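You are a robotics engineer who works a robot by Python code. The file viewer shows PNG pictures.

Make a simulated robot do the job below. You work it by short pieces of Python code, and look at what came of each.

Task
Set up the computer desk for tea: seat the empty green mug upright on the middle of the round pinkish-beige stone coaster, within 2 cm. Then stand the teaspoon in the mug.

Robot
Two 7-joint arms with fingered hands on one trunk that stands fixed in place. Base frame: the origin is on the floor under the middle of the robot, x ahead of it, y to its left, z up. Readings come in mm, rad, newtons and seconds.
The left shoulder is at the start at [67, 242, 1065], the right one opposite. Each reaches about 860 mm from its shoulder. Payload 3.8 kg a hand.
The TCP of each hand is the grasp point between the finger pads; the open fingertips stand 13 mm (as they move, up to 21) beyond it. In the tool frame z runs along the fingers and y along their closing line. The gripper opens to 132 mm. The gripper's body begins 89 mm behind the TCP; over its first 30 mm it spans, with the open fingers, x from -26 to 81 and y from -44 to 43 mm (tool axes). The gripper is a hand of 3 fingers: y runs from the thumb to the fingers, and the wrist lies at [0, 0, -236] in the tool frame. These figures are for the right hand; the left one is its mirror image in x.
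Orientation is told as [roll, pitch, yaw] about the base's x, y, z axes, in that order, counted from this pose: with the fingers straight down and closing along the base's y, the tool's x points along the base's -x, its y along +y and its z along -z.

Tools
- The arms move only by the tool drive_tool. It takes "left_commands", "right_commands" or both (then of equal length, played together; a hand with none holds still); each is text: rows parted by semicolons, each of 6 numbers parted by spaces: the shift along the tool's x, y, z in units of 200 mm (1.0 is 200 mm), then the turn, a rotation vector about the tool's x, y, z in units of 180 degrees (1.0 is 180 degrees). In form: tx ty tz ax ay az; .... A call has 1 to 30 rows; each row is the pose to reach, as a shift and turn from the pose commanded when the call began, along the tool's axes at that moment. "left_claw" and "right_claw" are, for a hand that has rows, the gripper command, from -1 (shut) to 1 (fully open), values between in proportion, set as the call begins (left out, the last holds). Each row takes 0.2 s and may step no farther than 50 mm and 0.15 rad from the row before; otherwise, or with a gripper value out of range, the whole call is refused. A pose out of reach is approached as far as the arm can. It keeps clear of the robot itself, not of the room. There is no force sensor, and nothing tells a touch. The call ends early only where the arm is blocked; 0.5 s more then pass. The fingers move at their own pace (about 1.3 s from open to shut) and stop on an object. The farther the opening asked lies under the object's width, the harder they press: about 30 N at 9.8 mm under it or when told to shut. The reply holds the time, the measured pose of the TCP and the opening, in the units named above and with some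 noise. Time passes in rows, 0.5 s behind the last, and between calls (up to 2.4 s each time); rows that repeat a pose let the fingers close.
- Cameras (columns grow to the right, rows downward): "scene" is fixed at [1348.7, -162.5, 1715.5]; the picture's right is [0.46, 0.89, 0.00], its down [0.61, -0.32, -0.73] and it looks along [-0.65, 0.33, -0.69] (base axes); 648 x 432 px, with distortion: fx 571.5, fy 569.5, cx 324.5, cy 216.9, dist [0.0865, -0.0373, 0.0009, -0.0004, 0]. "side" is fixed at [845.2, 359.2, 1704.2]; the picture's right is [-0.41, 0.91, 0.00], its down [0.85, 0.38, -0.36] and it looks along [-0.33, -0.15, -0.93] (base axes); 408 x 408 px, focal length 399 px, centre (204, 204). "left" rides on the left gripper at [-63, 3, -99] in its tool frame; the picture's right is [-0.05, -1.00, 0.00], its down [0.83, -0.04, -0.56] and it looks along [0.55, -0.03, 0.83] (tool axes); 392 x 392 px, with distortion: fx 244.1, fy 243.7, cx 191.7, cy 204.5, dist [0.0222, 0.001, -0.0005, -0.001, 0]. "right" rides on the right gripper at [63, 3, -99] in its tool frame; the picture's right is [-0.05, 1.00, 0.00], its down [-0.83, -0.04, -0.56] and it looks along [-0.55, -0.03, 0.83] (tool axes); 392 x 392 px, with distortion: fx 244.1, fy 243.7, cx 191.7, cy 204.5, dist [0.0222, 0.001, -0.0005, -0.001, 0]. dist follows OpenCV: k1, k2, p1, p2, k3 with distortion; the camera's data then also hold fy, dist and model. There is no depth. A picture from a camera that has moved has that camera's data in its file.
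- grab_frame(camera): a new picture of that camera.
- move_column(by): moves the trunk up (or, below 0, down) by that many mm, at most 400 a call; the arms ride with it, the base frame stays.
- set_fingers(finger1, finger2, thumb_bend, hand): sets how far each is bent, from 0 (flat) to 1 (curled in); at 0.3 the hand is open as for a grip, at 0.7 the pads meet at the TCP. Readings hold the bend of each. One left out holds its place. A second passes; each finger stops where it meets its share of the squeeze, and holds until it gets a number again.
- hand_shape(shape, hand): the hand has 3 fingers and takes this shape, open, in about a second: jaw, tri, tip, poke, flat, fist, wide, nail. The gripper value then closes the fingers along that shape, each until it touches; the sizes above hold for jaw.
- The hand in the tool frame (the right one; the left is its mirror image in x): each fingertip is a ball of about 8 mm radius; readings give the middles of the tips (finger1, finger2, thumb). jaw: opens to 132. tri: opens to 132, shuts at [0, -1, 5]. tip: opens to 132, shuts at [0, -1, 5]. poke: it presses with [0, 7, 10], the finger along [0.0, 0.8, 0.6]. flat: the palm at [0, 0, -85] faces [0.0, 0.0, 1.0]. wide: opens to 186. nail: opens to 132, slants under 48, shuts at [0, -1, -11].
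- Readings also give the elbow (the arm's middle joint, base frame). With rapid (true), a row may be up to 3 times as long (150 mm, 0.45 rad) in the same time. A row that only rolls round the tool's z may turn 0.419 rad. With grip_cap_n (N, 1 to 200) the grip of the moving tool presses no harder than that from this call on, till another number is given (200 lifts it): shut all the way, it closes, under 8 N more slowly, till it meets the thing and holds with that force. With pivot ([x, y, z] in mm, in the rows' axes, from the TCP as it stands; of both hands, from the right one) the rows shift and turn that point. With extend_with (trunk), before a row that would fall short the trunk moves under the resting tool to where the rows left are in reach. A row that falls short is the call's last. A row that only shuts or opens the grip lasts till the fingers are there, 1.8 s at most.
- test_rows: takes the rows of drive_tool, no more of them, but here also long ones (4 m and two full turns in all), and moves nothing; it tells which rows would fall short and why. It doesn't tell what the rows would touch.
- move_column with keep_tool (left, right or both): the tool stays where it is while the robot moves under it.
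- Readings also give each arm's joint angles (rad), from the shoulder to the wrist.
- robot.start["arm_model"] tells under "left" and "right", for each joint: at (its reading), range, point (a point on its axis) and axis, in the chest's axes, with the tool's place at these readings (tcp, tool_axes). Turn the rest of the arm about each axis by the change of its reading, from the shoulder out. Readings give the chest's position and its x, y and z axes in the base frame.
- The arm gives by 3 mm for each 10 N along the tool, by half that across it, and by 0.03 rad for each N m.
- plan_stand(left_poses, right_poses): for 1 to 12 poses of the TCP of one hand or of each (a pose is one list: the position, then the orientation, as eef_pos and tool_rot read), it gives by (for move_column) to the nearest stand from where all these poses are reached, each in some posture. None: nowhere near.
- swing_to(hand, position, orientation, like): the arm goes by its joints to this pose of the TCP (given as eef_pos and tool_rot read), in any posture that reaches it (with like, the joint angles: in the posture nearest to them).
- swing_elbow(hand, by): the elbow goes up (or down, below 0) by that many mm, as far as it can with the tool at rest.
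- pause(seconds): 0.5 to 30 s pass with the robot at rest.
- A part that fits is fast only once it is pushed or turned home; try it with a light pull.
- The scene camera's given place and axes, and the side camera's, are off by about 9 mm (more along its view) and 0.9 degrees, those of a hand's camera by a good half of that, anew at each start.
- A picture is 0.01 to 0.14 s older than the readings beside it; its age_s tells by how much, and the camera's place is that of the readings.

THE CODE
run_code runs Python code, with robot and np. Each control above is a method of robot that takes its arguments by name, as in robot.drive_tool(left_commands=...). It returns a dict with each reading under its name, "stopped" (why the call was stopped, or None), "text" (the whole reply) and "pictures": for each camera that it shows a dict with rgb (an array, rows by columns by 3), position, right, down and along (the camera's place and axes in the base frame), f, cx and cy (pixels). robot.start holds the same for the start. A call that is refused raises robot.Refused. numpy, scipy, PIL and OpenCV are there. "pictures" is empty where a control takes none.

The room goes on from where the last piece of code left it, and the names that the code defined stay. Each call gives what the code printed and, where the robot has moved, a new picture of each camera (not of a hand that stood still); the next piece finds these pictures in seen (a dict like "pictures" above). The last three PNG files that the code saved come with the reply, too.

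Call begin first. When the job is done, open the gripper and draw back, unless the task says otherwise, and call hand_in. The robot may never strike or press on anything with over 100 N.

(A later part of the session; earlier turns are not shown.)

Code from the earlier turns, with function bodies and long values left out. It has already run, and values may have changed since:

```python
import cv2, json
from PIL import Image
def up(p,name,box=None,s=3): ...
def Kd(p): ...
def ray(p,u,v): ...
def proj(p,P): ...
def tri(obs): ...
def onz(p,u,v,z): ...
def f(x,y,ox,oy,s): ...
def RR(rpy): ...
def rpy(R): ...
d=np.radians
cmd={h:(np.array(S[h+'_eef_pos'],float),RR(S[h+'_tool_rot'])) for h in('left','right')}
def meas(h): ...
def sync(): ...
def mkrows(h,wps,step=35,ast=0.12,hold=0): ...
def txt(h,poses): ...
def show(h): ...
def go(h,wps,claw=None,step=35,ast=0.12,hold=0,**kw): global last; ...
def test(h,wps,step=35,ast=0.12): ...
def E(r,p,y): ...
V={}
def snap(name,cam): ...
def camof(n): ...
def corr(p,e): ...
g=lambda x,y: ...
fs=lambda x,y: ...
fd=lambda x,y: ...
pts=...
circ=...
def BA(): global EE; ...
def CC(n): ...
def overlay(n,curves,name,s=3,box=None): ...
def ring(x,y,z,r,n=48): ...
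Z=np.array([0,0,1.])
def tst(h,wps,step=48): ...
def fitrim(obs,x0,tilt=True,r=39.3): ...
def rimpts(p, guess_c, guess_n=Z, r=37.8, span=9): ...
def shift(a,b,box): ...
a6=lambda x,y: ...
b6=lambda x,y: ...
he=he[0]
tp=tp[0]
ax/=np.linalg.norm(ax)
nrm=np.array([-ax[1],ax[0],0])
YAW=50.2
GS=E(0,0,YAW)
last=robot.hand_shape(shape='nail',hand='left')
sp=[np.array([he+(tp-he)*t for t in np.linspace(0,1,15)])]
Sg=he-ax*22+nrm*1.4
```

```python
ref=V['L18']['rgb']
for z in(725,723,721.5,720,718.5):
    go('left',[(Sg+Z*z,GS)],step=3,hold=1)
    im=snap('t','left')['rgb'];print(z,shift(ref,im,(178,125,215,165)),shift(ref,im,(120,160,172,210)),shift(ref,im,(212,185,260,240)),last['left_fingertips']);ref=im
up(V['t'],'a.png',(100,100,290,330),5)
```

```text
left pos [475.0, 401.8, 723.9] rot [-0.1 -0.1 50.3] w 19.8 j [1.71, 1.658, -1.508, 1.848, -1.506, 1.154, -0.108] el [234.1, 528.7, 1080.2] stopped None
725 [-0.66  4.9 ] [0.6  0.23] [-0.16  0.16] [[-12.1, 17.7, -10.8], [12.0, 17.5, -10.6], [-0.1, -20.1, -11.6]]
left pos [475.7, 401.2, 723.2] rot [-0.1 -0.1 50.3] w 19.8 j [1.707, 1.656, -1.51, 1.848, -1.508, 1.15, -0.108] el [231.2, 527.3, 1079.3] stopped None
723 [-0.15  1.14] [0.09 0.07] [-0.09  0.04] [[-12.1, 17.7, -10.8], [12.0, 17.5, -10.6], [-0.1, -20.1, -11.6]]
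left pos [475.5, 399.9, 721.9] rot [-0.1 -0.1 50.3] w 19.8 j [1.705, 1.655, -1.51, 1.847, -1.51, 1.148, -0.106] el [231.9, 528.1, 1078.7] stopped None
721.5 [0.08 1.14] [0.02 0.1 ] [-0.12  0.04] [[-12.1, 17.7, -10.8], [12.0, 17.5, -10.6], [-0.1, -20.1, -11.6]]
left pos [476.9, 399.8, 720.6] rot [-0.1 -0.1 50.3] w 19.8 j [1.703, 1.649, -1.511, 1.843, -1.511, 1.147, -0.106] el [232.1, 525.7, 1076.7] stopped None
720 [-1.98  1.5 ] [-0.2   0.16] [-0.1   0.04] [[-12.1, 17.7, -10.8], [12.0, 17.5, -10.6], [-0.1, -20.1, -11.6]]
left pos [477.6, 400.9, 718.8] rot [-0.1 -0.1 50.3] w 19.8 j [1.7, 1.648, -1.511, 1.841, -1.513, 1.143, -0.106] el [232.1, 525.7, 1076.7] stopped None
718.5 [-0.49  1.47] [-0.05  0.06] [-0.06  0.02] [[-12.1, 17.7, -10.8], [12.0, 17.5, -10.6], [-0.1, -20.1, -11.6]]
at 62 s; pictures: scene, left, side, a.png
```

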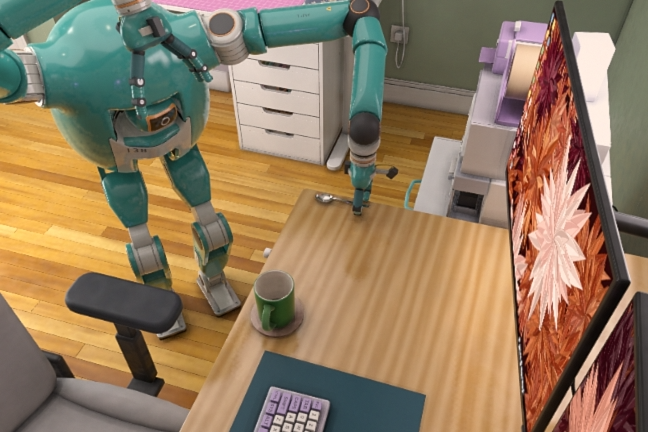

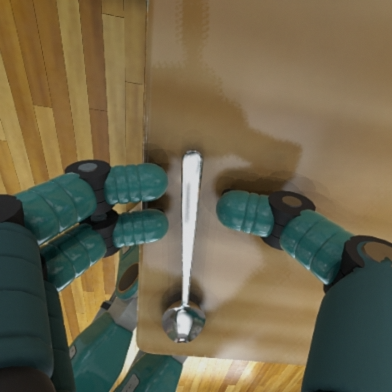

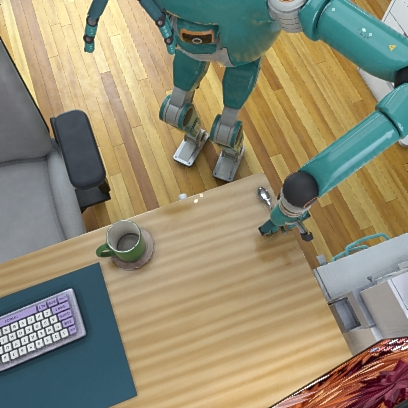

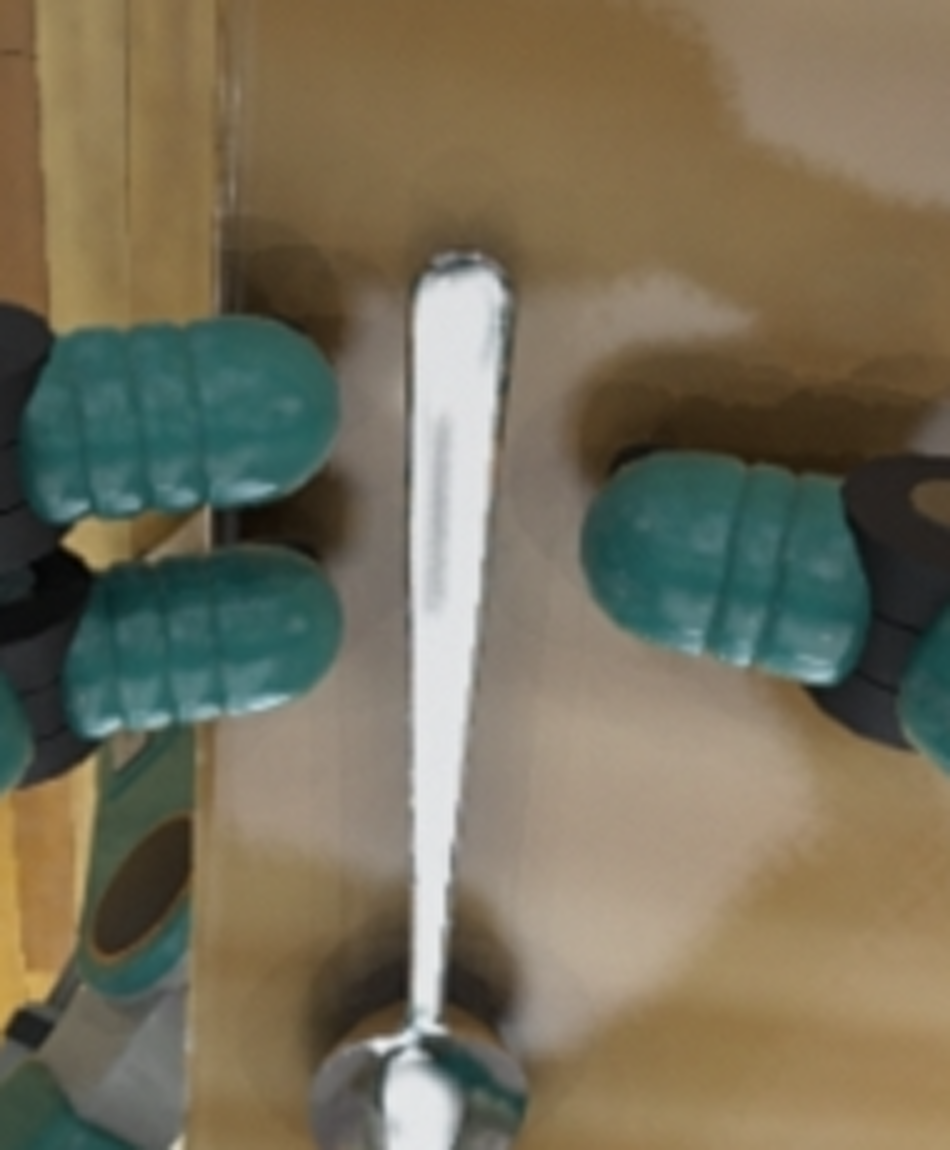

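```python
Sg=Sg+nrm*0.6
for z in(717.3,716.1,715):
    go('left',[(Sg+Z*z,GS)],step=3,hold=1)
    im=snap('t','left')['rgb'];s1=shift(ref,im,(175,135,215,175));print(z,s1,shift(ref,im,(120,160,172,210)),shift(ref,im,(212,185,260,240)),last['left_fingertips']);ref=im
    if s1[1]<0.45 : break
up(V['t'],'a.png',(100,100,290,330),5)
```

```text
left pos [476.8, 399.8, 716.7] rot [-0.1 -0.1 50.3] w 19.8 j [1.698, 1.649, -1.513, 1.843, -1.515, 1.14, -0.105] el [231.0, 524.7, 1077.1] stopped None
717.3 [2.29 0.71] [-0.03  0.2 ] [-0.05  0.06] [[-12.1, 17.7, -10.8], [12.0, 17.5, -10.6], [-0.1, -20.1, -11.6]]
left pos [475.7, 402.6, 717.2] rot [-0.2 -0.2 50.4] w 20.1 j [1.695, 1.649, -1.511, 1.843, -1.515, 1.136, -0.108] el [231.0, 524.7, 1077.1] stopped None
716.1 [0.04 2.03] [0.07 0.12] [-0.17  0.07] [[-12.1, 17.7, -10.8], [12.0, 17.5, -10.6], [-0.3, -18.7, -12.1]]
left pos [475.6, 402.6, 716.7] rot [-0.1 -0.1 50.4] w 21.5 j [1.695, 1.648, -1.511, 1.841, -1.517, 1.136, -0.106] el [231.0, 524.7, 1077.1] stopped None
715 [0.94 0.08] [-0.12  0.4 ] [0.61 0.39] [[-12.1, 17.7, -10.8], [12.0, 17.5, -10.6], [0.1, -20.6, -11.9]]
at 64 s; pictures: scene, side, a.png
```

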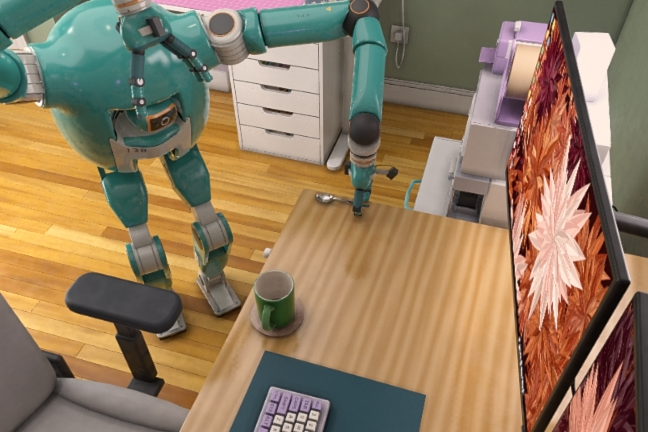

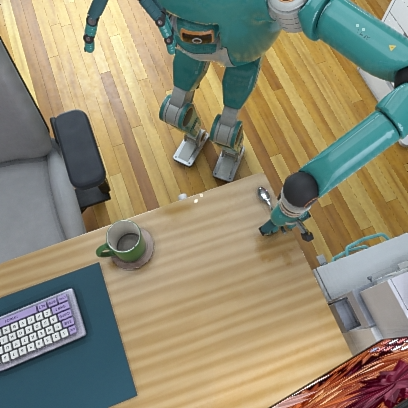

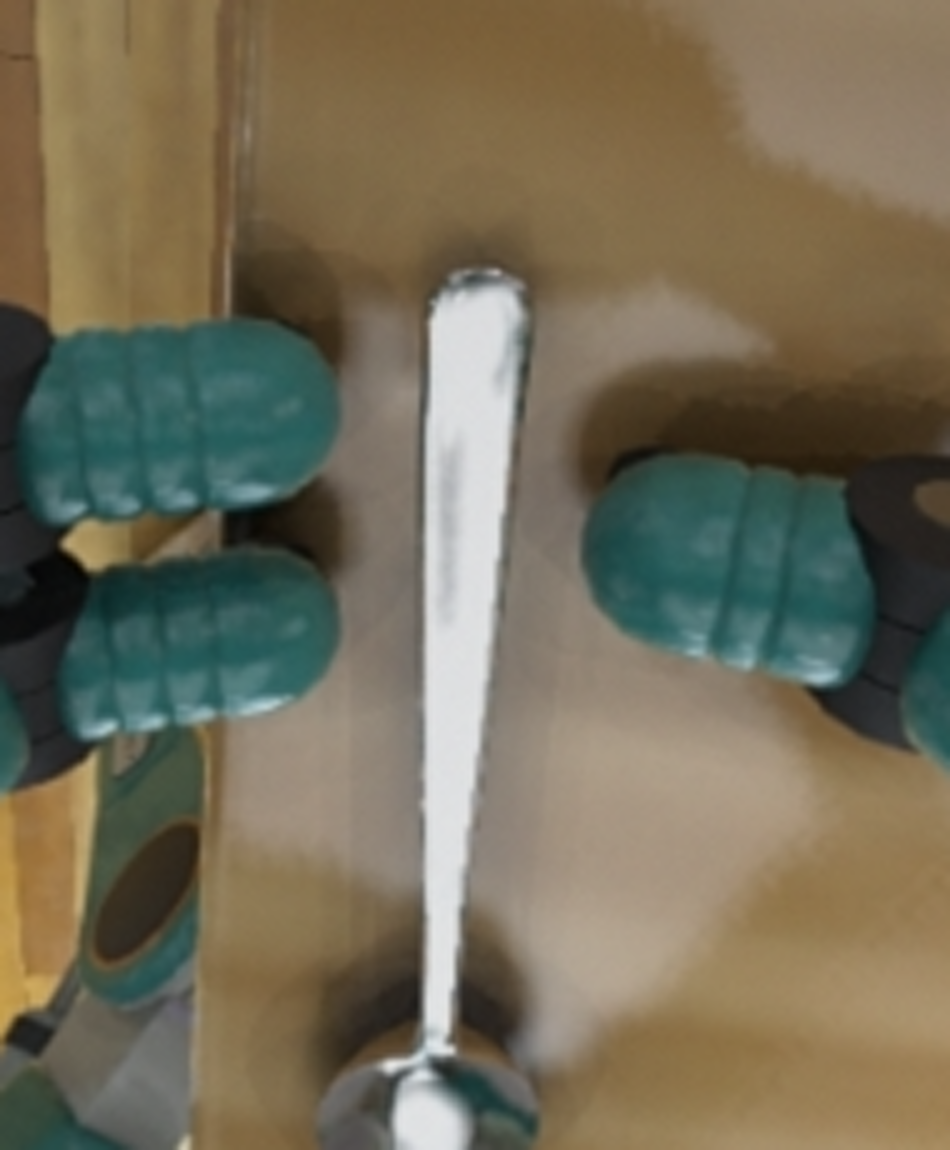

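```python
go('left',[(Sg+Z*715.4,GS)],claw=-1,hold=5,grip_cap_n=5)
print(last['left_fingertips'],last['left_bend'])
snap('L19','left');up(V['L19'],'a.png',(100,100,290,360),4)
```

```text
left pos [476.0, 402.7, 716.7] rot [-0.1  0.  50.4] w 3.8 j [1.695, 1.648, -1.511, 1.84, -1.515, 1.138, -0.108] el [231.0, 524.7, 1077.1] stopped None
[[-11.8, 7.9, -10.7], [12.1, 7.7, -11.5], [0.1, -11.8, -12.1]] [0.74, 0.74, 0.89]
at 66 s; pictures: scene, left, side, a.png
```

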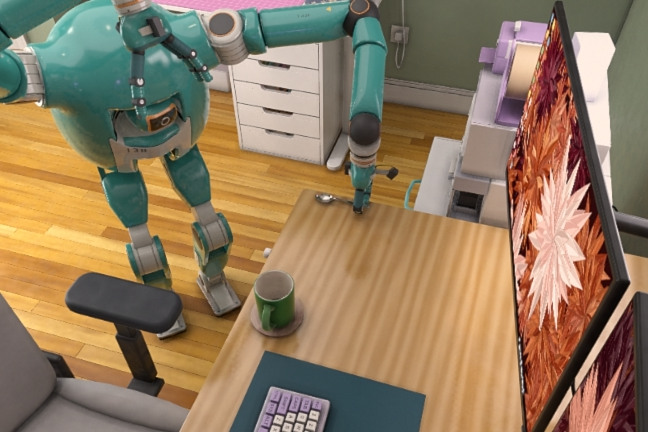

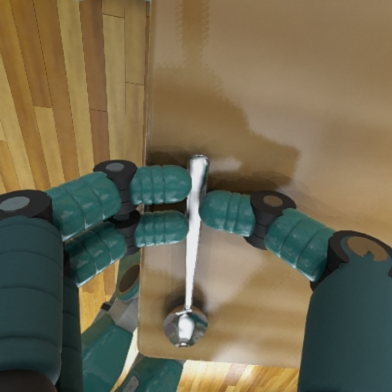

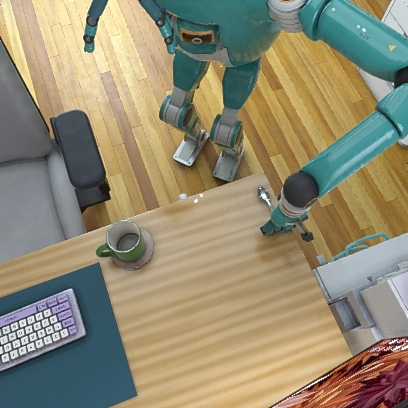

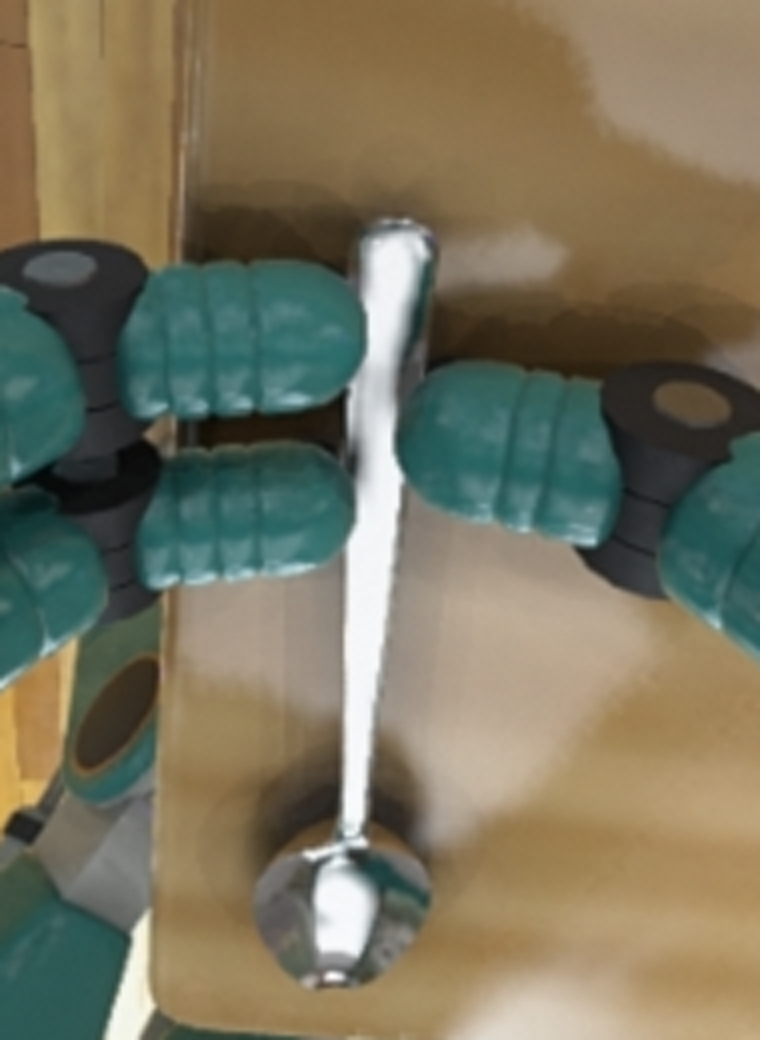

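```python
go('left',[(Sg+Z*731.4,GS)],step=8,hold=1)
print(last['left_fingertips'],last['left_bend'])
snap('L20','left');up(V['L20'],'a.png',(100,100,290,360),4)
snap('sc6','scene');up(V['sc6'],'b.png',(300,160,400,230),10)
snap('R7','right');up(V['R7'],'c.png',(280,20,392,160),7)
```

```text
left pos [475.0, 401.5, 732.3] rot [-0.1 -0.1 50.4] w 3.1 j [1.712, 1.669, -1.492, 1.855, -1.499, 1.171, -0.112] el [227.6, 526.7, 1081.4] stopped None
[[-11.8, 7.9, -10.7], [12.1, 7.7, -11.5], [0.1, -11.8, -12.1]] [0.75, 0.74, 0.89]
at 67 s; pictures: scene, left, side, a.png, b.png, c.png
```

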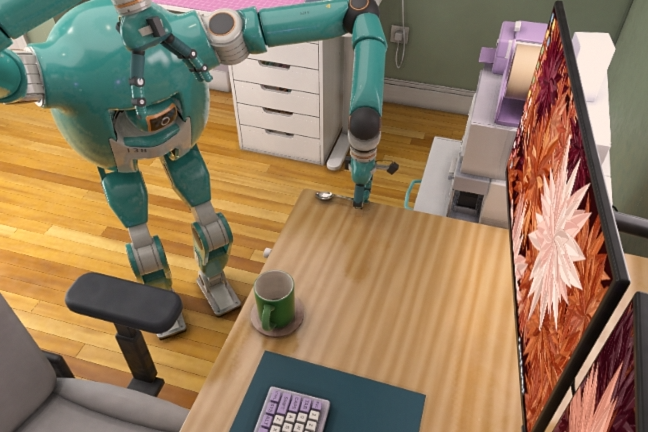

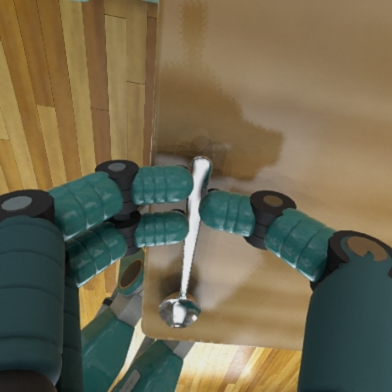

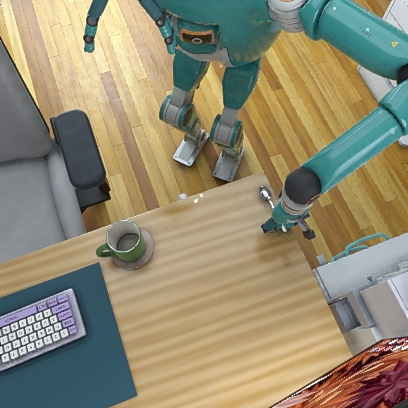

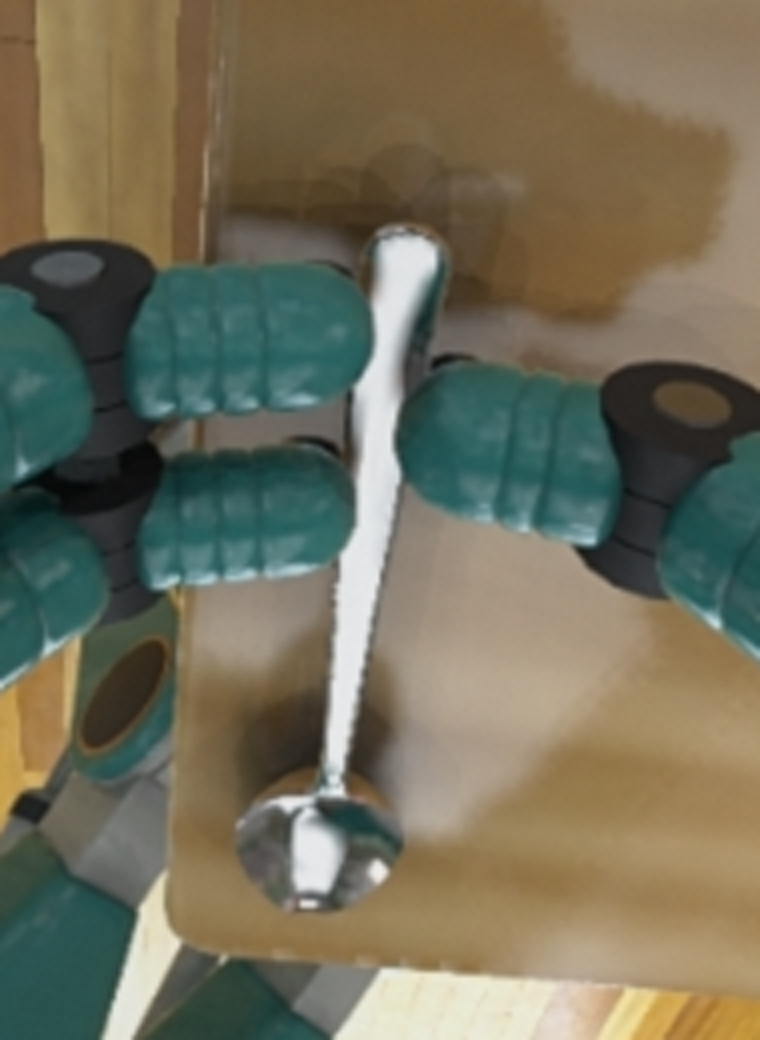

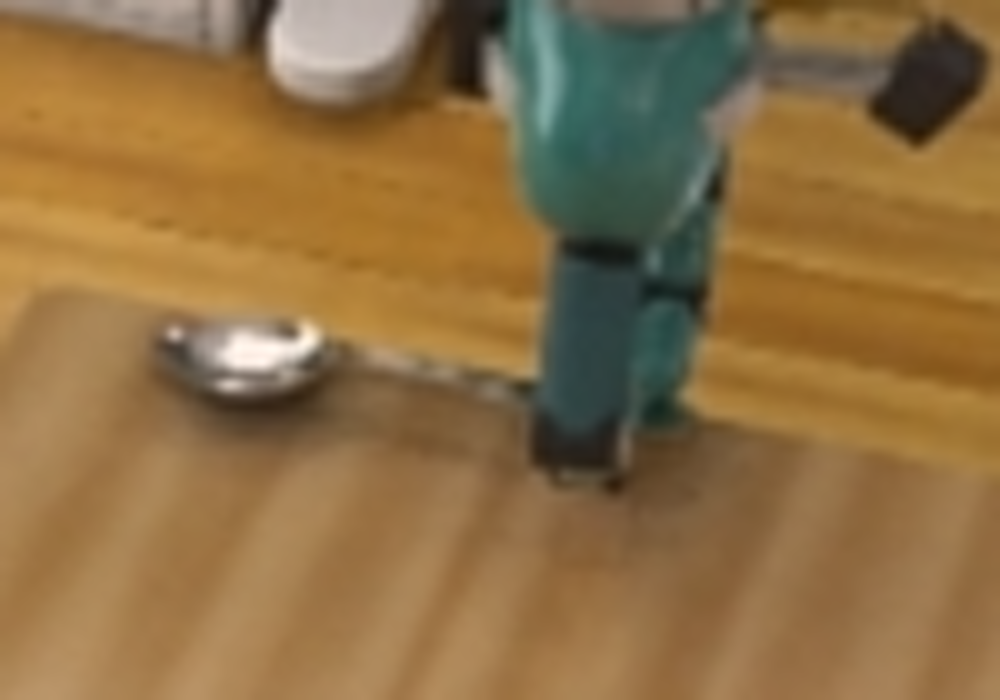

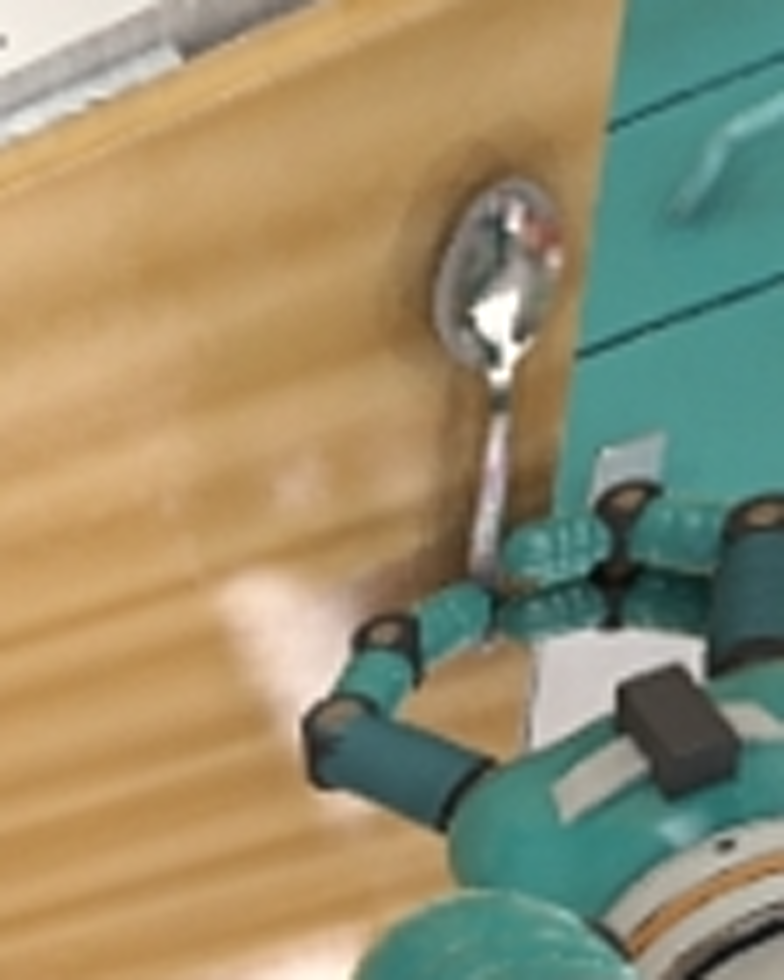

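```python
go('left',[(Sg+Z*740,GS)],step=4,hold=1)
A=snap('t','left')['rgb']
P=Sg-nrm*90+ax*40+Z*742
go('left',[(P,GS)],step=8,hold=2)
B=snap('L21','left')['rgb'];print(last['left_fingertips'])
Image.fromarray(cv2.resize(np.hstack([V['L20']['rgb'][130:350,130:260],A[130:350,130:260],B[130:350,130:260]]),None,fx=4,fy=4,interpolation=cv2.INTER_CUBIC)).save('a.png')
snap('sc6','scene');up(V['sc6'],'b.png',(300,190,400,260),10)
```

```text
left pos [475.9, 401.8, 739.6] rot [-0.2 -0.1 50.2] w 3.1 j [1.723, 1.677, -1.482, 1.861, -1.489, 1.189, -0.115] el [225.8, 527.6, 1083.9] stopped None
left pos [571.7, 374.3, 741.2] rot [-0.2 -0.1 50.2] w 3.1 j [1.822, 1.396, -1.482, 1.485, -1.447, 1.29, -0.201] el [303.5, 482.7, 1054.7] stopped None
[[-11.2, 7.3, -10.4], [12.1, 7.7, -11.5], [0.1, -11.8, -12.1]]
at 71 s; pictures: scene, left, side, a.png, b.png
```

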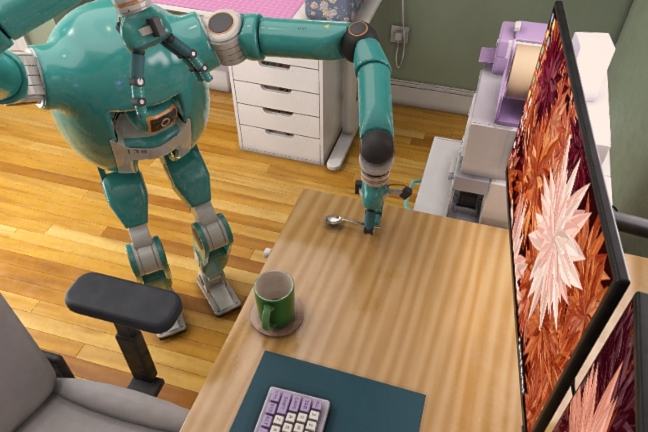

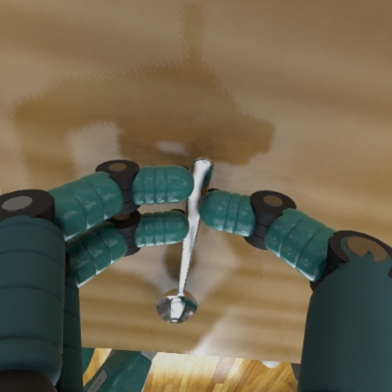

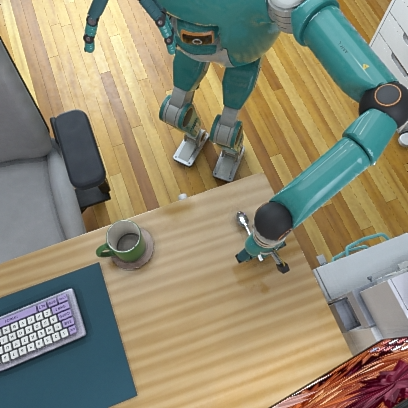

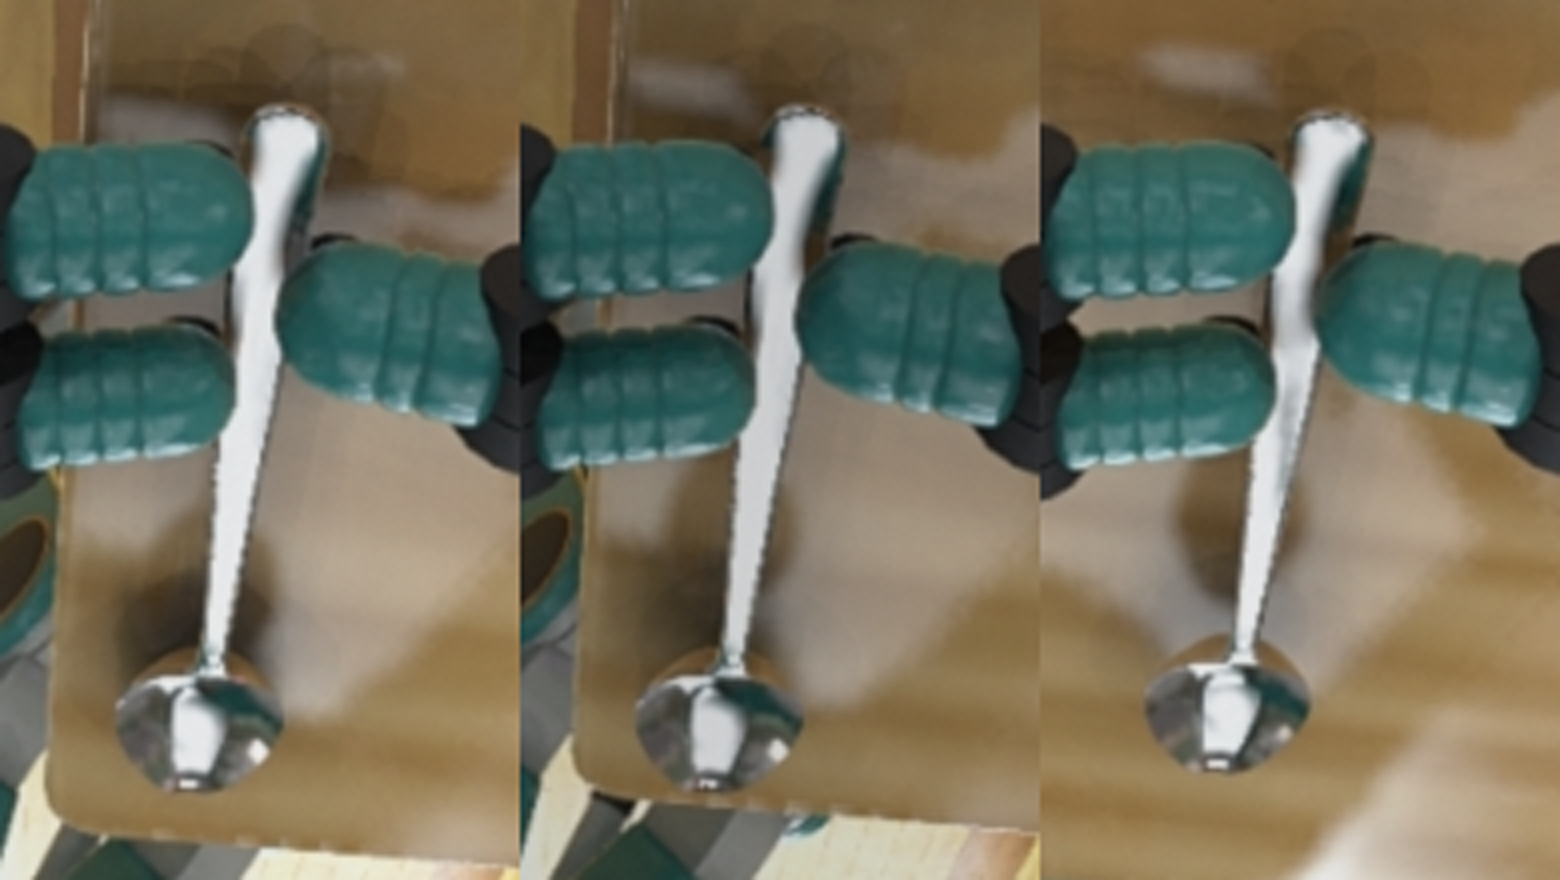

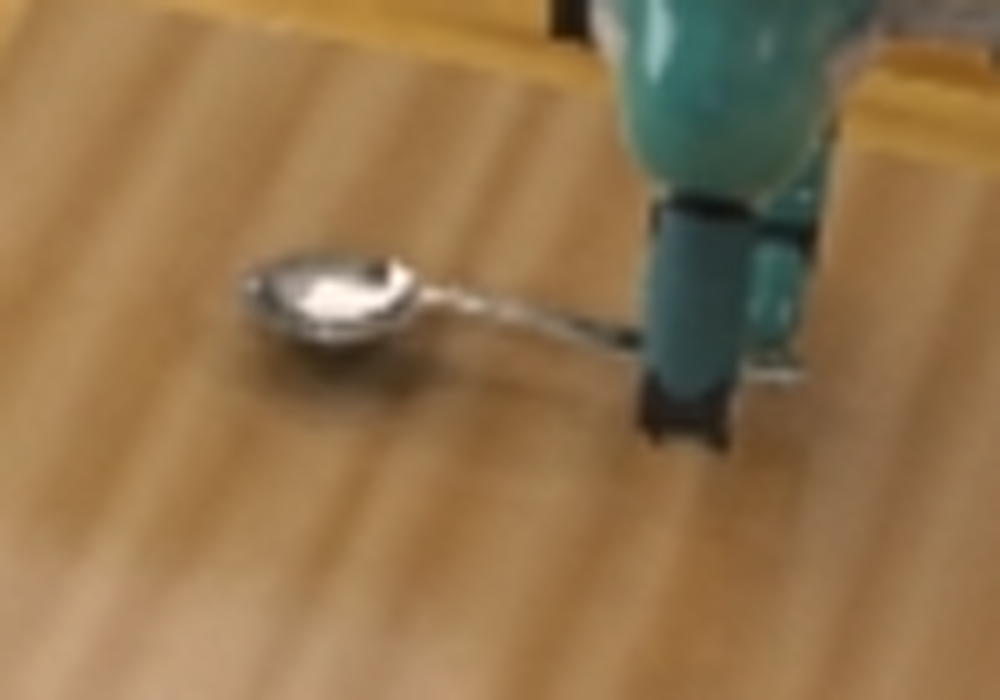

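```python
tip_t=np.array([115,0,-3.])
tw0=cmd['left'][0]+cmd['left'][1]@tip_t;print(tw0)
tw1=np.array([600,270,748.])
wp=[]
for t in np.linspace(0.1,1,10):
    Rr=E(0,-68*t,50.2-60*t**1.5);wp.append((tw0+(tw1-tw0)*t+Z*4*np.sin(np.pi*t)-Rr@tip_t,Rr))
print(wp[-1][0],tst('left',wp))
go('left',wp,step=12,ast=0.06,hold=1)
snap('L22','left');snap('sc7','scene');snap('R8','right');snap('sd5','side');print(last['left_fingertips'])
up(V['L22'],'a.png',(100,130,290,360),4)
```

```text
[497.40233145 287.11710936 745.        ]
[645.19209692 262.19396943 853.50232349] every row is in reach
left pos [643.0, 260.2, 853.6] rot [ -0.2 -67.8  -9.8] w 2.1 j [0.972, 1.333, -0.541, 2.117, -2.854, 0.841, -0.401] el [227.0, 522.5, 942.0] stopped None
[[-11.4, 7.9, -11.5], [12.0, 8.2, -10.8], [0.4, -10.8, -12.6]]
at 79 s; pictures: scene, left, side, a.png
```

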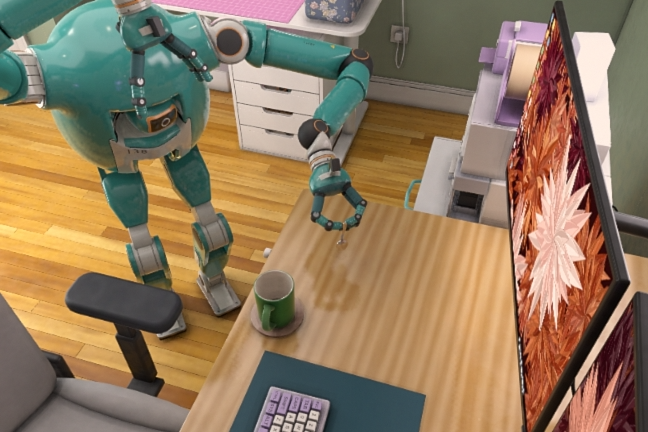

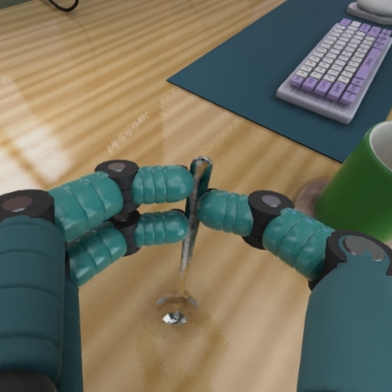

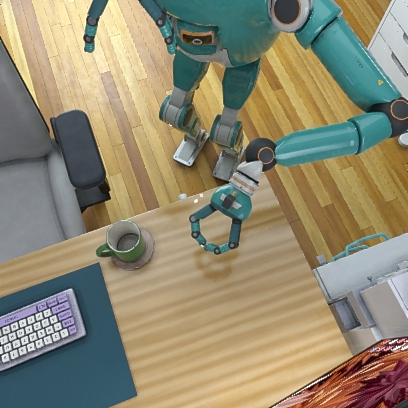

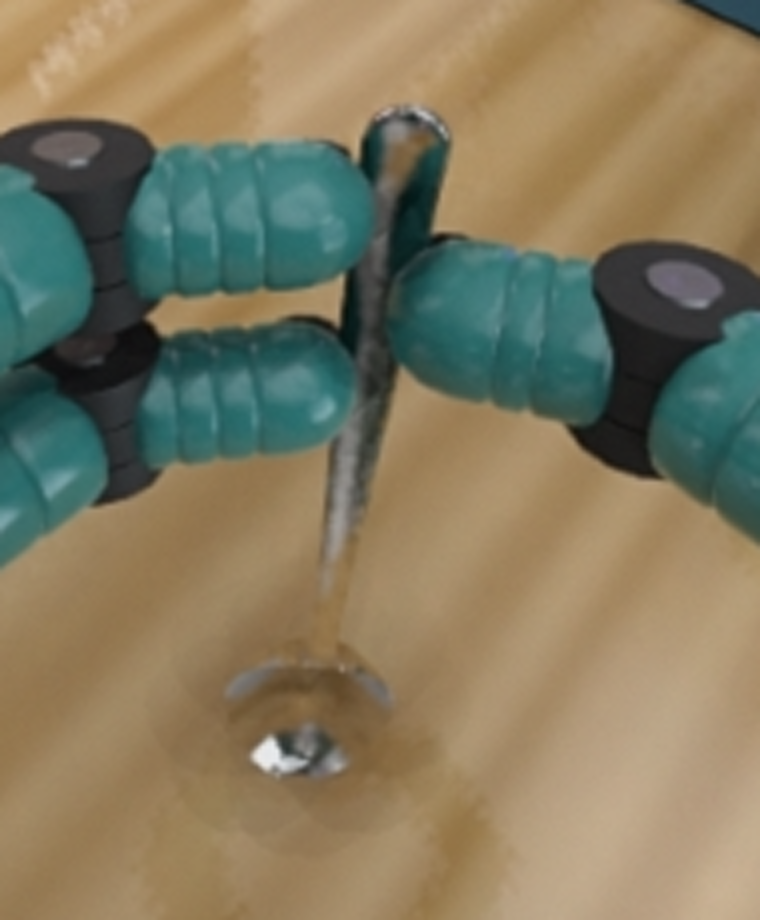

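```python
up(V['R8'],'a.png',(200,70,340,210),7);up(V['sc7'],'b.png',(300,190,380,270),11);up(V['sd5'],'c.png',(175,200,265,280),10)
```

```text
at 79 s; pictures: a.png, b.png, c.png
```

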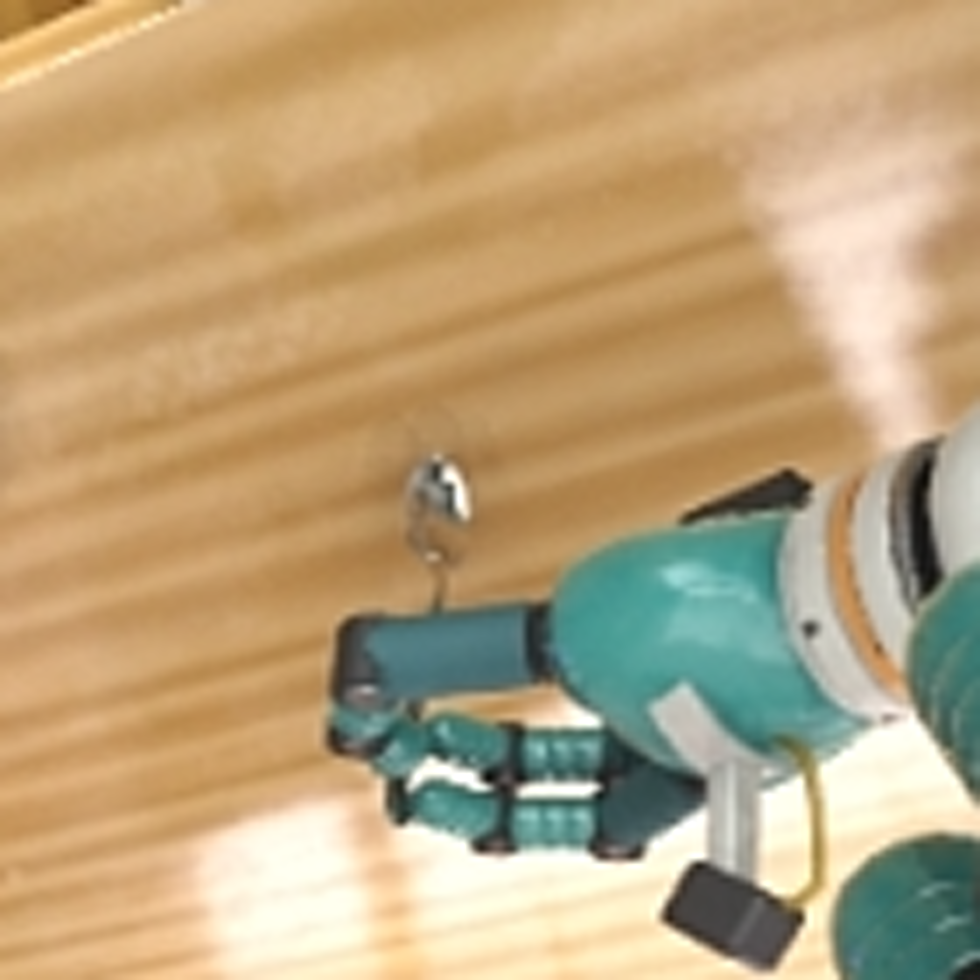

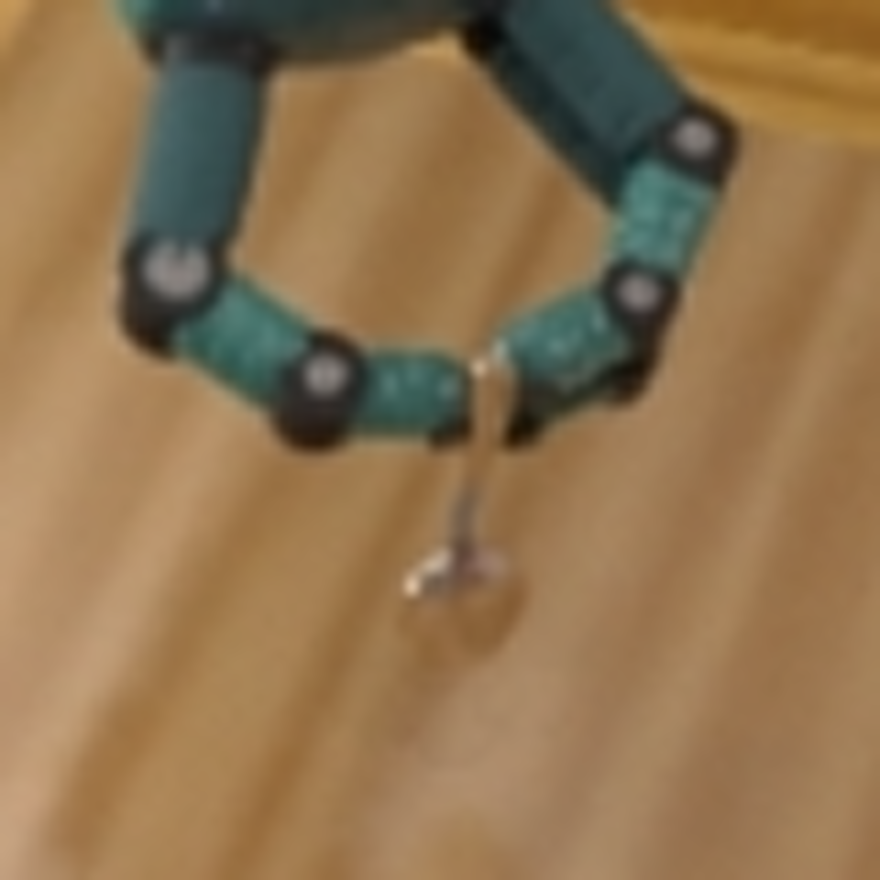

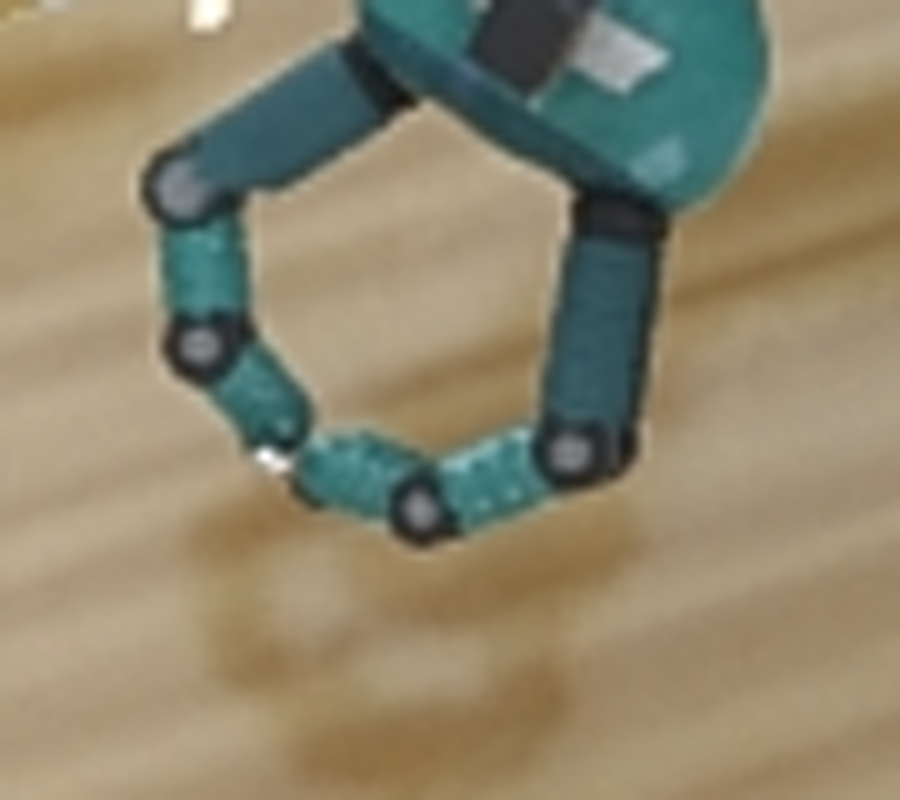

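```python
pm,Rm=meas('left')
T=tri([(CC('L22'),*f(300,779,100,130,4)),(CC('R8'),*f(437,452,200,70,7)),(CC('sc7'),*f(460,665,300,190,11))]);print(T,Rm.T@(T[0]-pm))
H=tri([(CC('L22'),*f(408,104,100,130,4)),(CC('sd5'),*f(270,462,175,200,10)),(CC('sc7'),*f(490,350,300,190,11))]);print(H,Rm.T@(H[0]-pm),np.linalg.norm(H[0]-T[0]))
# mug floor
xx=fitrim([(CC('L10'),[g(212,410),g(265,280),g(400,180),g(590,155),g(780,195),g(915,300),g(975,440),g(905,590),g(760,662),g(610,678),g(440,650),g(290,570)])],[746,408,813],False)
for z in(722,726,730,734,738):
    print(z,[round(np.linalg.norm(onz(CC('L10'),*uv,z)[:2]-xx[:2]),1) for uv in(g(450,618),g(510,580),g(575,570),g(650,590),g(700,635))],
      'side dia',round(np.linalg.norm(onz(CC('sd2'),*f(325,378,190,250,6),z)-onz(CC('sd2'),*f(325,555,190,250,6),z)),1))
print('inner rim r',[round(np.linalg.norm(onz(CC('L10'),*uv,xx[2]-2)[:2]-xx[:2]),1) for uv in(g(248,410),g(940,430),g(590,185))])
xm=fitrim([(CC('L14'),[g(419,290),g(580,190),g(740,300),g(590,400)]),(CC('R6'),[f(x,y,120,70,6) for x,y in((193,535),(303,455),(416,540),(305,620))]),(CC('sc5'),[f(x,y,230,240,8) for x,y in((192,385),(360,238),(514,360),(345,492))])],[683,79,818],False)
```

```text
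(array([603.8, 274.7, 741.8]), [1.7, 2.3, 1.3]) [119.04273454   7.63433385   4.08341771]
(array([643.3, 257.7, 876.8]), [1.5, 2.2, 1.6]) [-21.75803231  -2.44480322  -8.07409235] 141.68362643580238
[746.629 406.835 814.594   0.      0.   ] rms 1.32
722 [np.float64(35.5), np.float64(36.9), np.float64(37.7), np.float64(37.9), np.float64(36.6)] side dia 65.9
726 [np.float64(33.5), np.float64(34.2), np.float64(34.8), np.float64(35.2), np.float64(34.5)] side dia 65.6
730 [np.float64(31.5), np.float64(31.6), np.float64(31.9), np.float64(32.5), np.float64(32.5)] side dia 65.4
734 [np.float64(29.7), np.float64(29.0), np.float64(29.1), np.float64(29.9), np.float64(30.5)] side dia 65.1
738 [np.float64(27.9), np.float64(26.4), np.float64(26.2), np.float64(27.3), np.float64(28.6)] side dia 64.8
inner rim r [np.float64(36.5), np.float64(36.7), np.float64(36.6)]
[682.317  77.736 821.668   0.      0.   ] rms 0.31
at 79 s; pictures: none, as the robot has not moved
```

```python
tip_t=np.array([118,7.,3.5]);Mc=np.array([682.5,78,0]);GI=E(0,-69,-40)
fw=np.array([np.cos(d(-40)),np.sin(d(-40)),0])
def tcp_for(tw,R=GI): return np.array(tw)-R@tip_t
Rmid=E(0,-68.5,-28)
wp=[(tcp_for([640,215,790],Rmid),Rmid),(tcp_for([672,160,848]),GI),(tcp_for(Mc-fw*10+Z*846),GI)]
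full=wp+[(tcp_for(Mc-fw*21+Z*735),GI)]
print([w[0].round() for w in full]);r=tst('left',full);print(r)
if r.startswith('every'):
    go('left',wp,step=14,ast=0.05,hold=1)
    snap('L23','left');snap('sc8','scene');snap('R9','right');print(last['left_fingertips'])
    up(V['L23'],'a.png',(90,130,300,392),4);up(V['R9'],'b.png',(110,90,260,240),6);up(V['sc8'],'c.png',(220,200,340,345),7)
```

```text
[array([672., 190., 901.]), array([697., 130., 959.]), array([700.,  54., 957.]), array([692.,  61., 846.])]
every row is in reach
left pos [699.4, 51.7, 957.4] rot [  0.2 -69.  -40.2] w 2.1 j [1.642, 1.087, -0.895, 1.77, -2.199, 0.628, -1.014] el [353.5, 427.7, 992.9] stopped None
[[-11.4, 7.9, -11.5], [12.0, 8.2, -10.8], [0.4, -10.8, -12.6]]
at 83 s; pictures: scene, left, side, a.png, b.png, c.png
```

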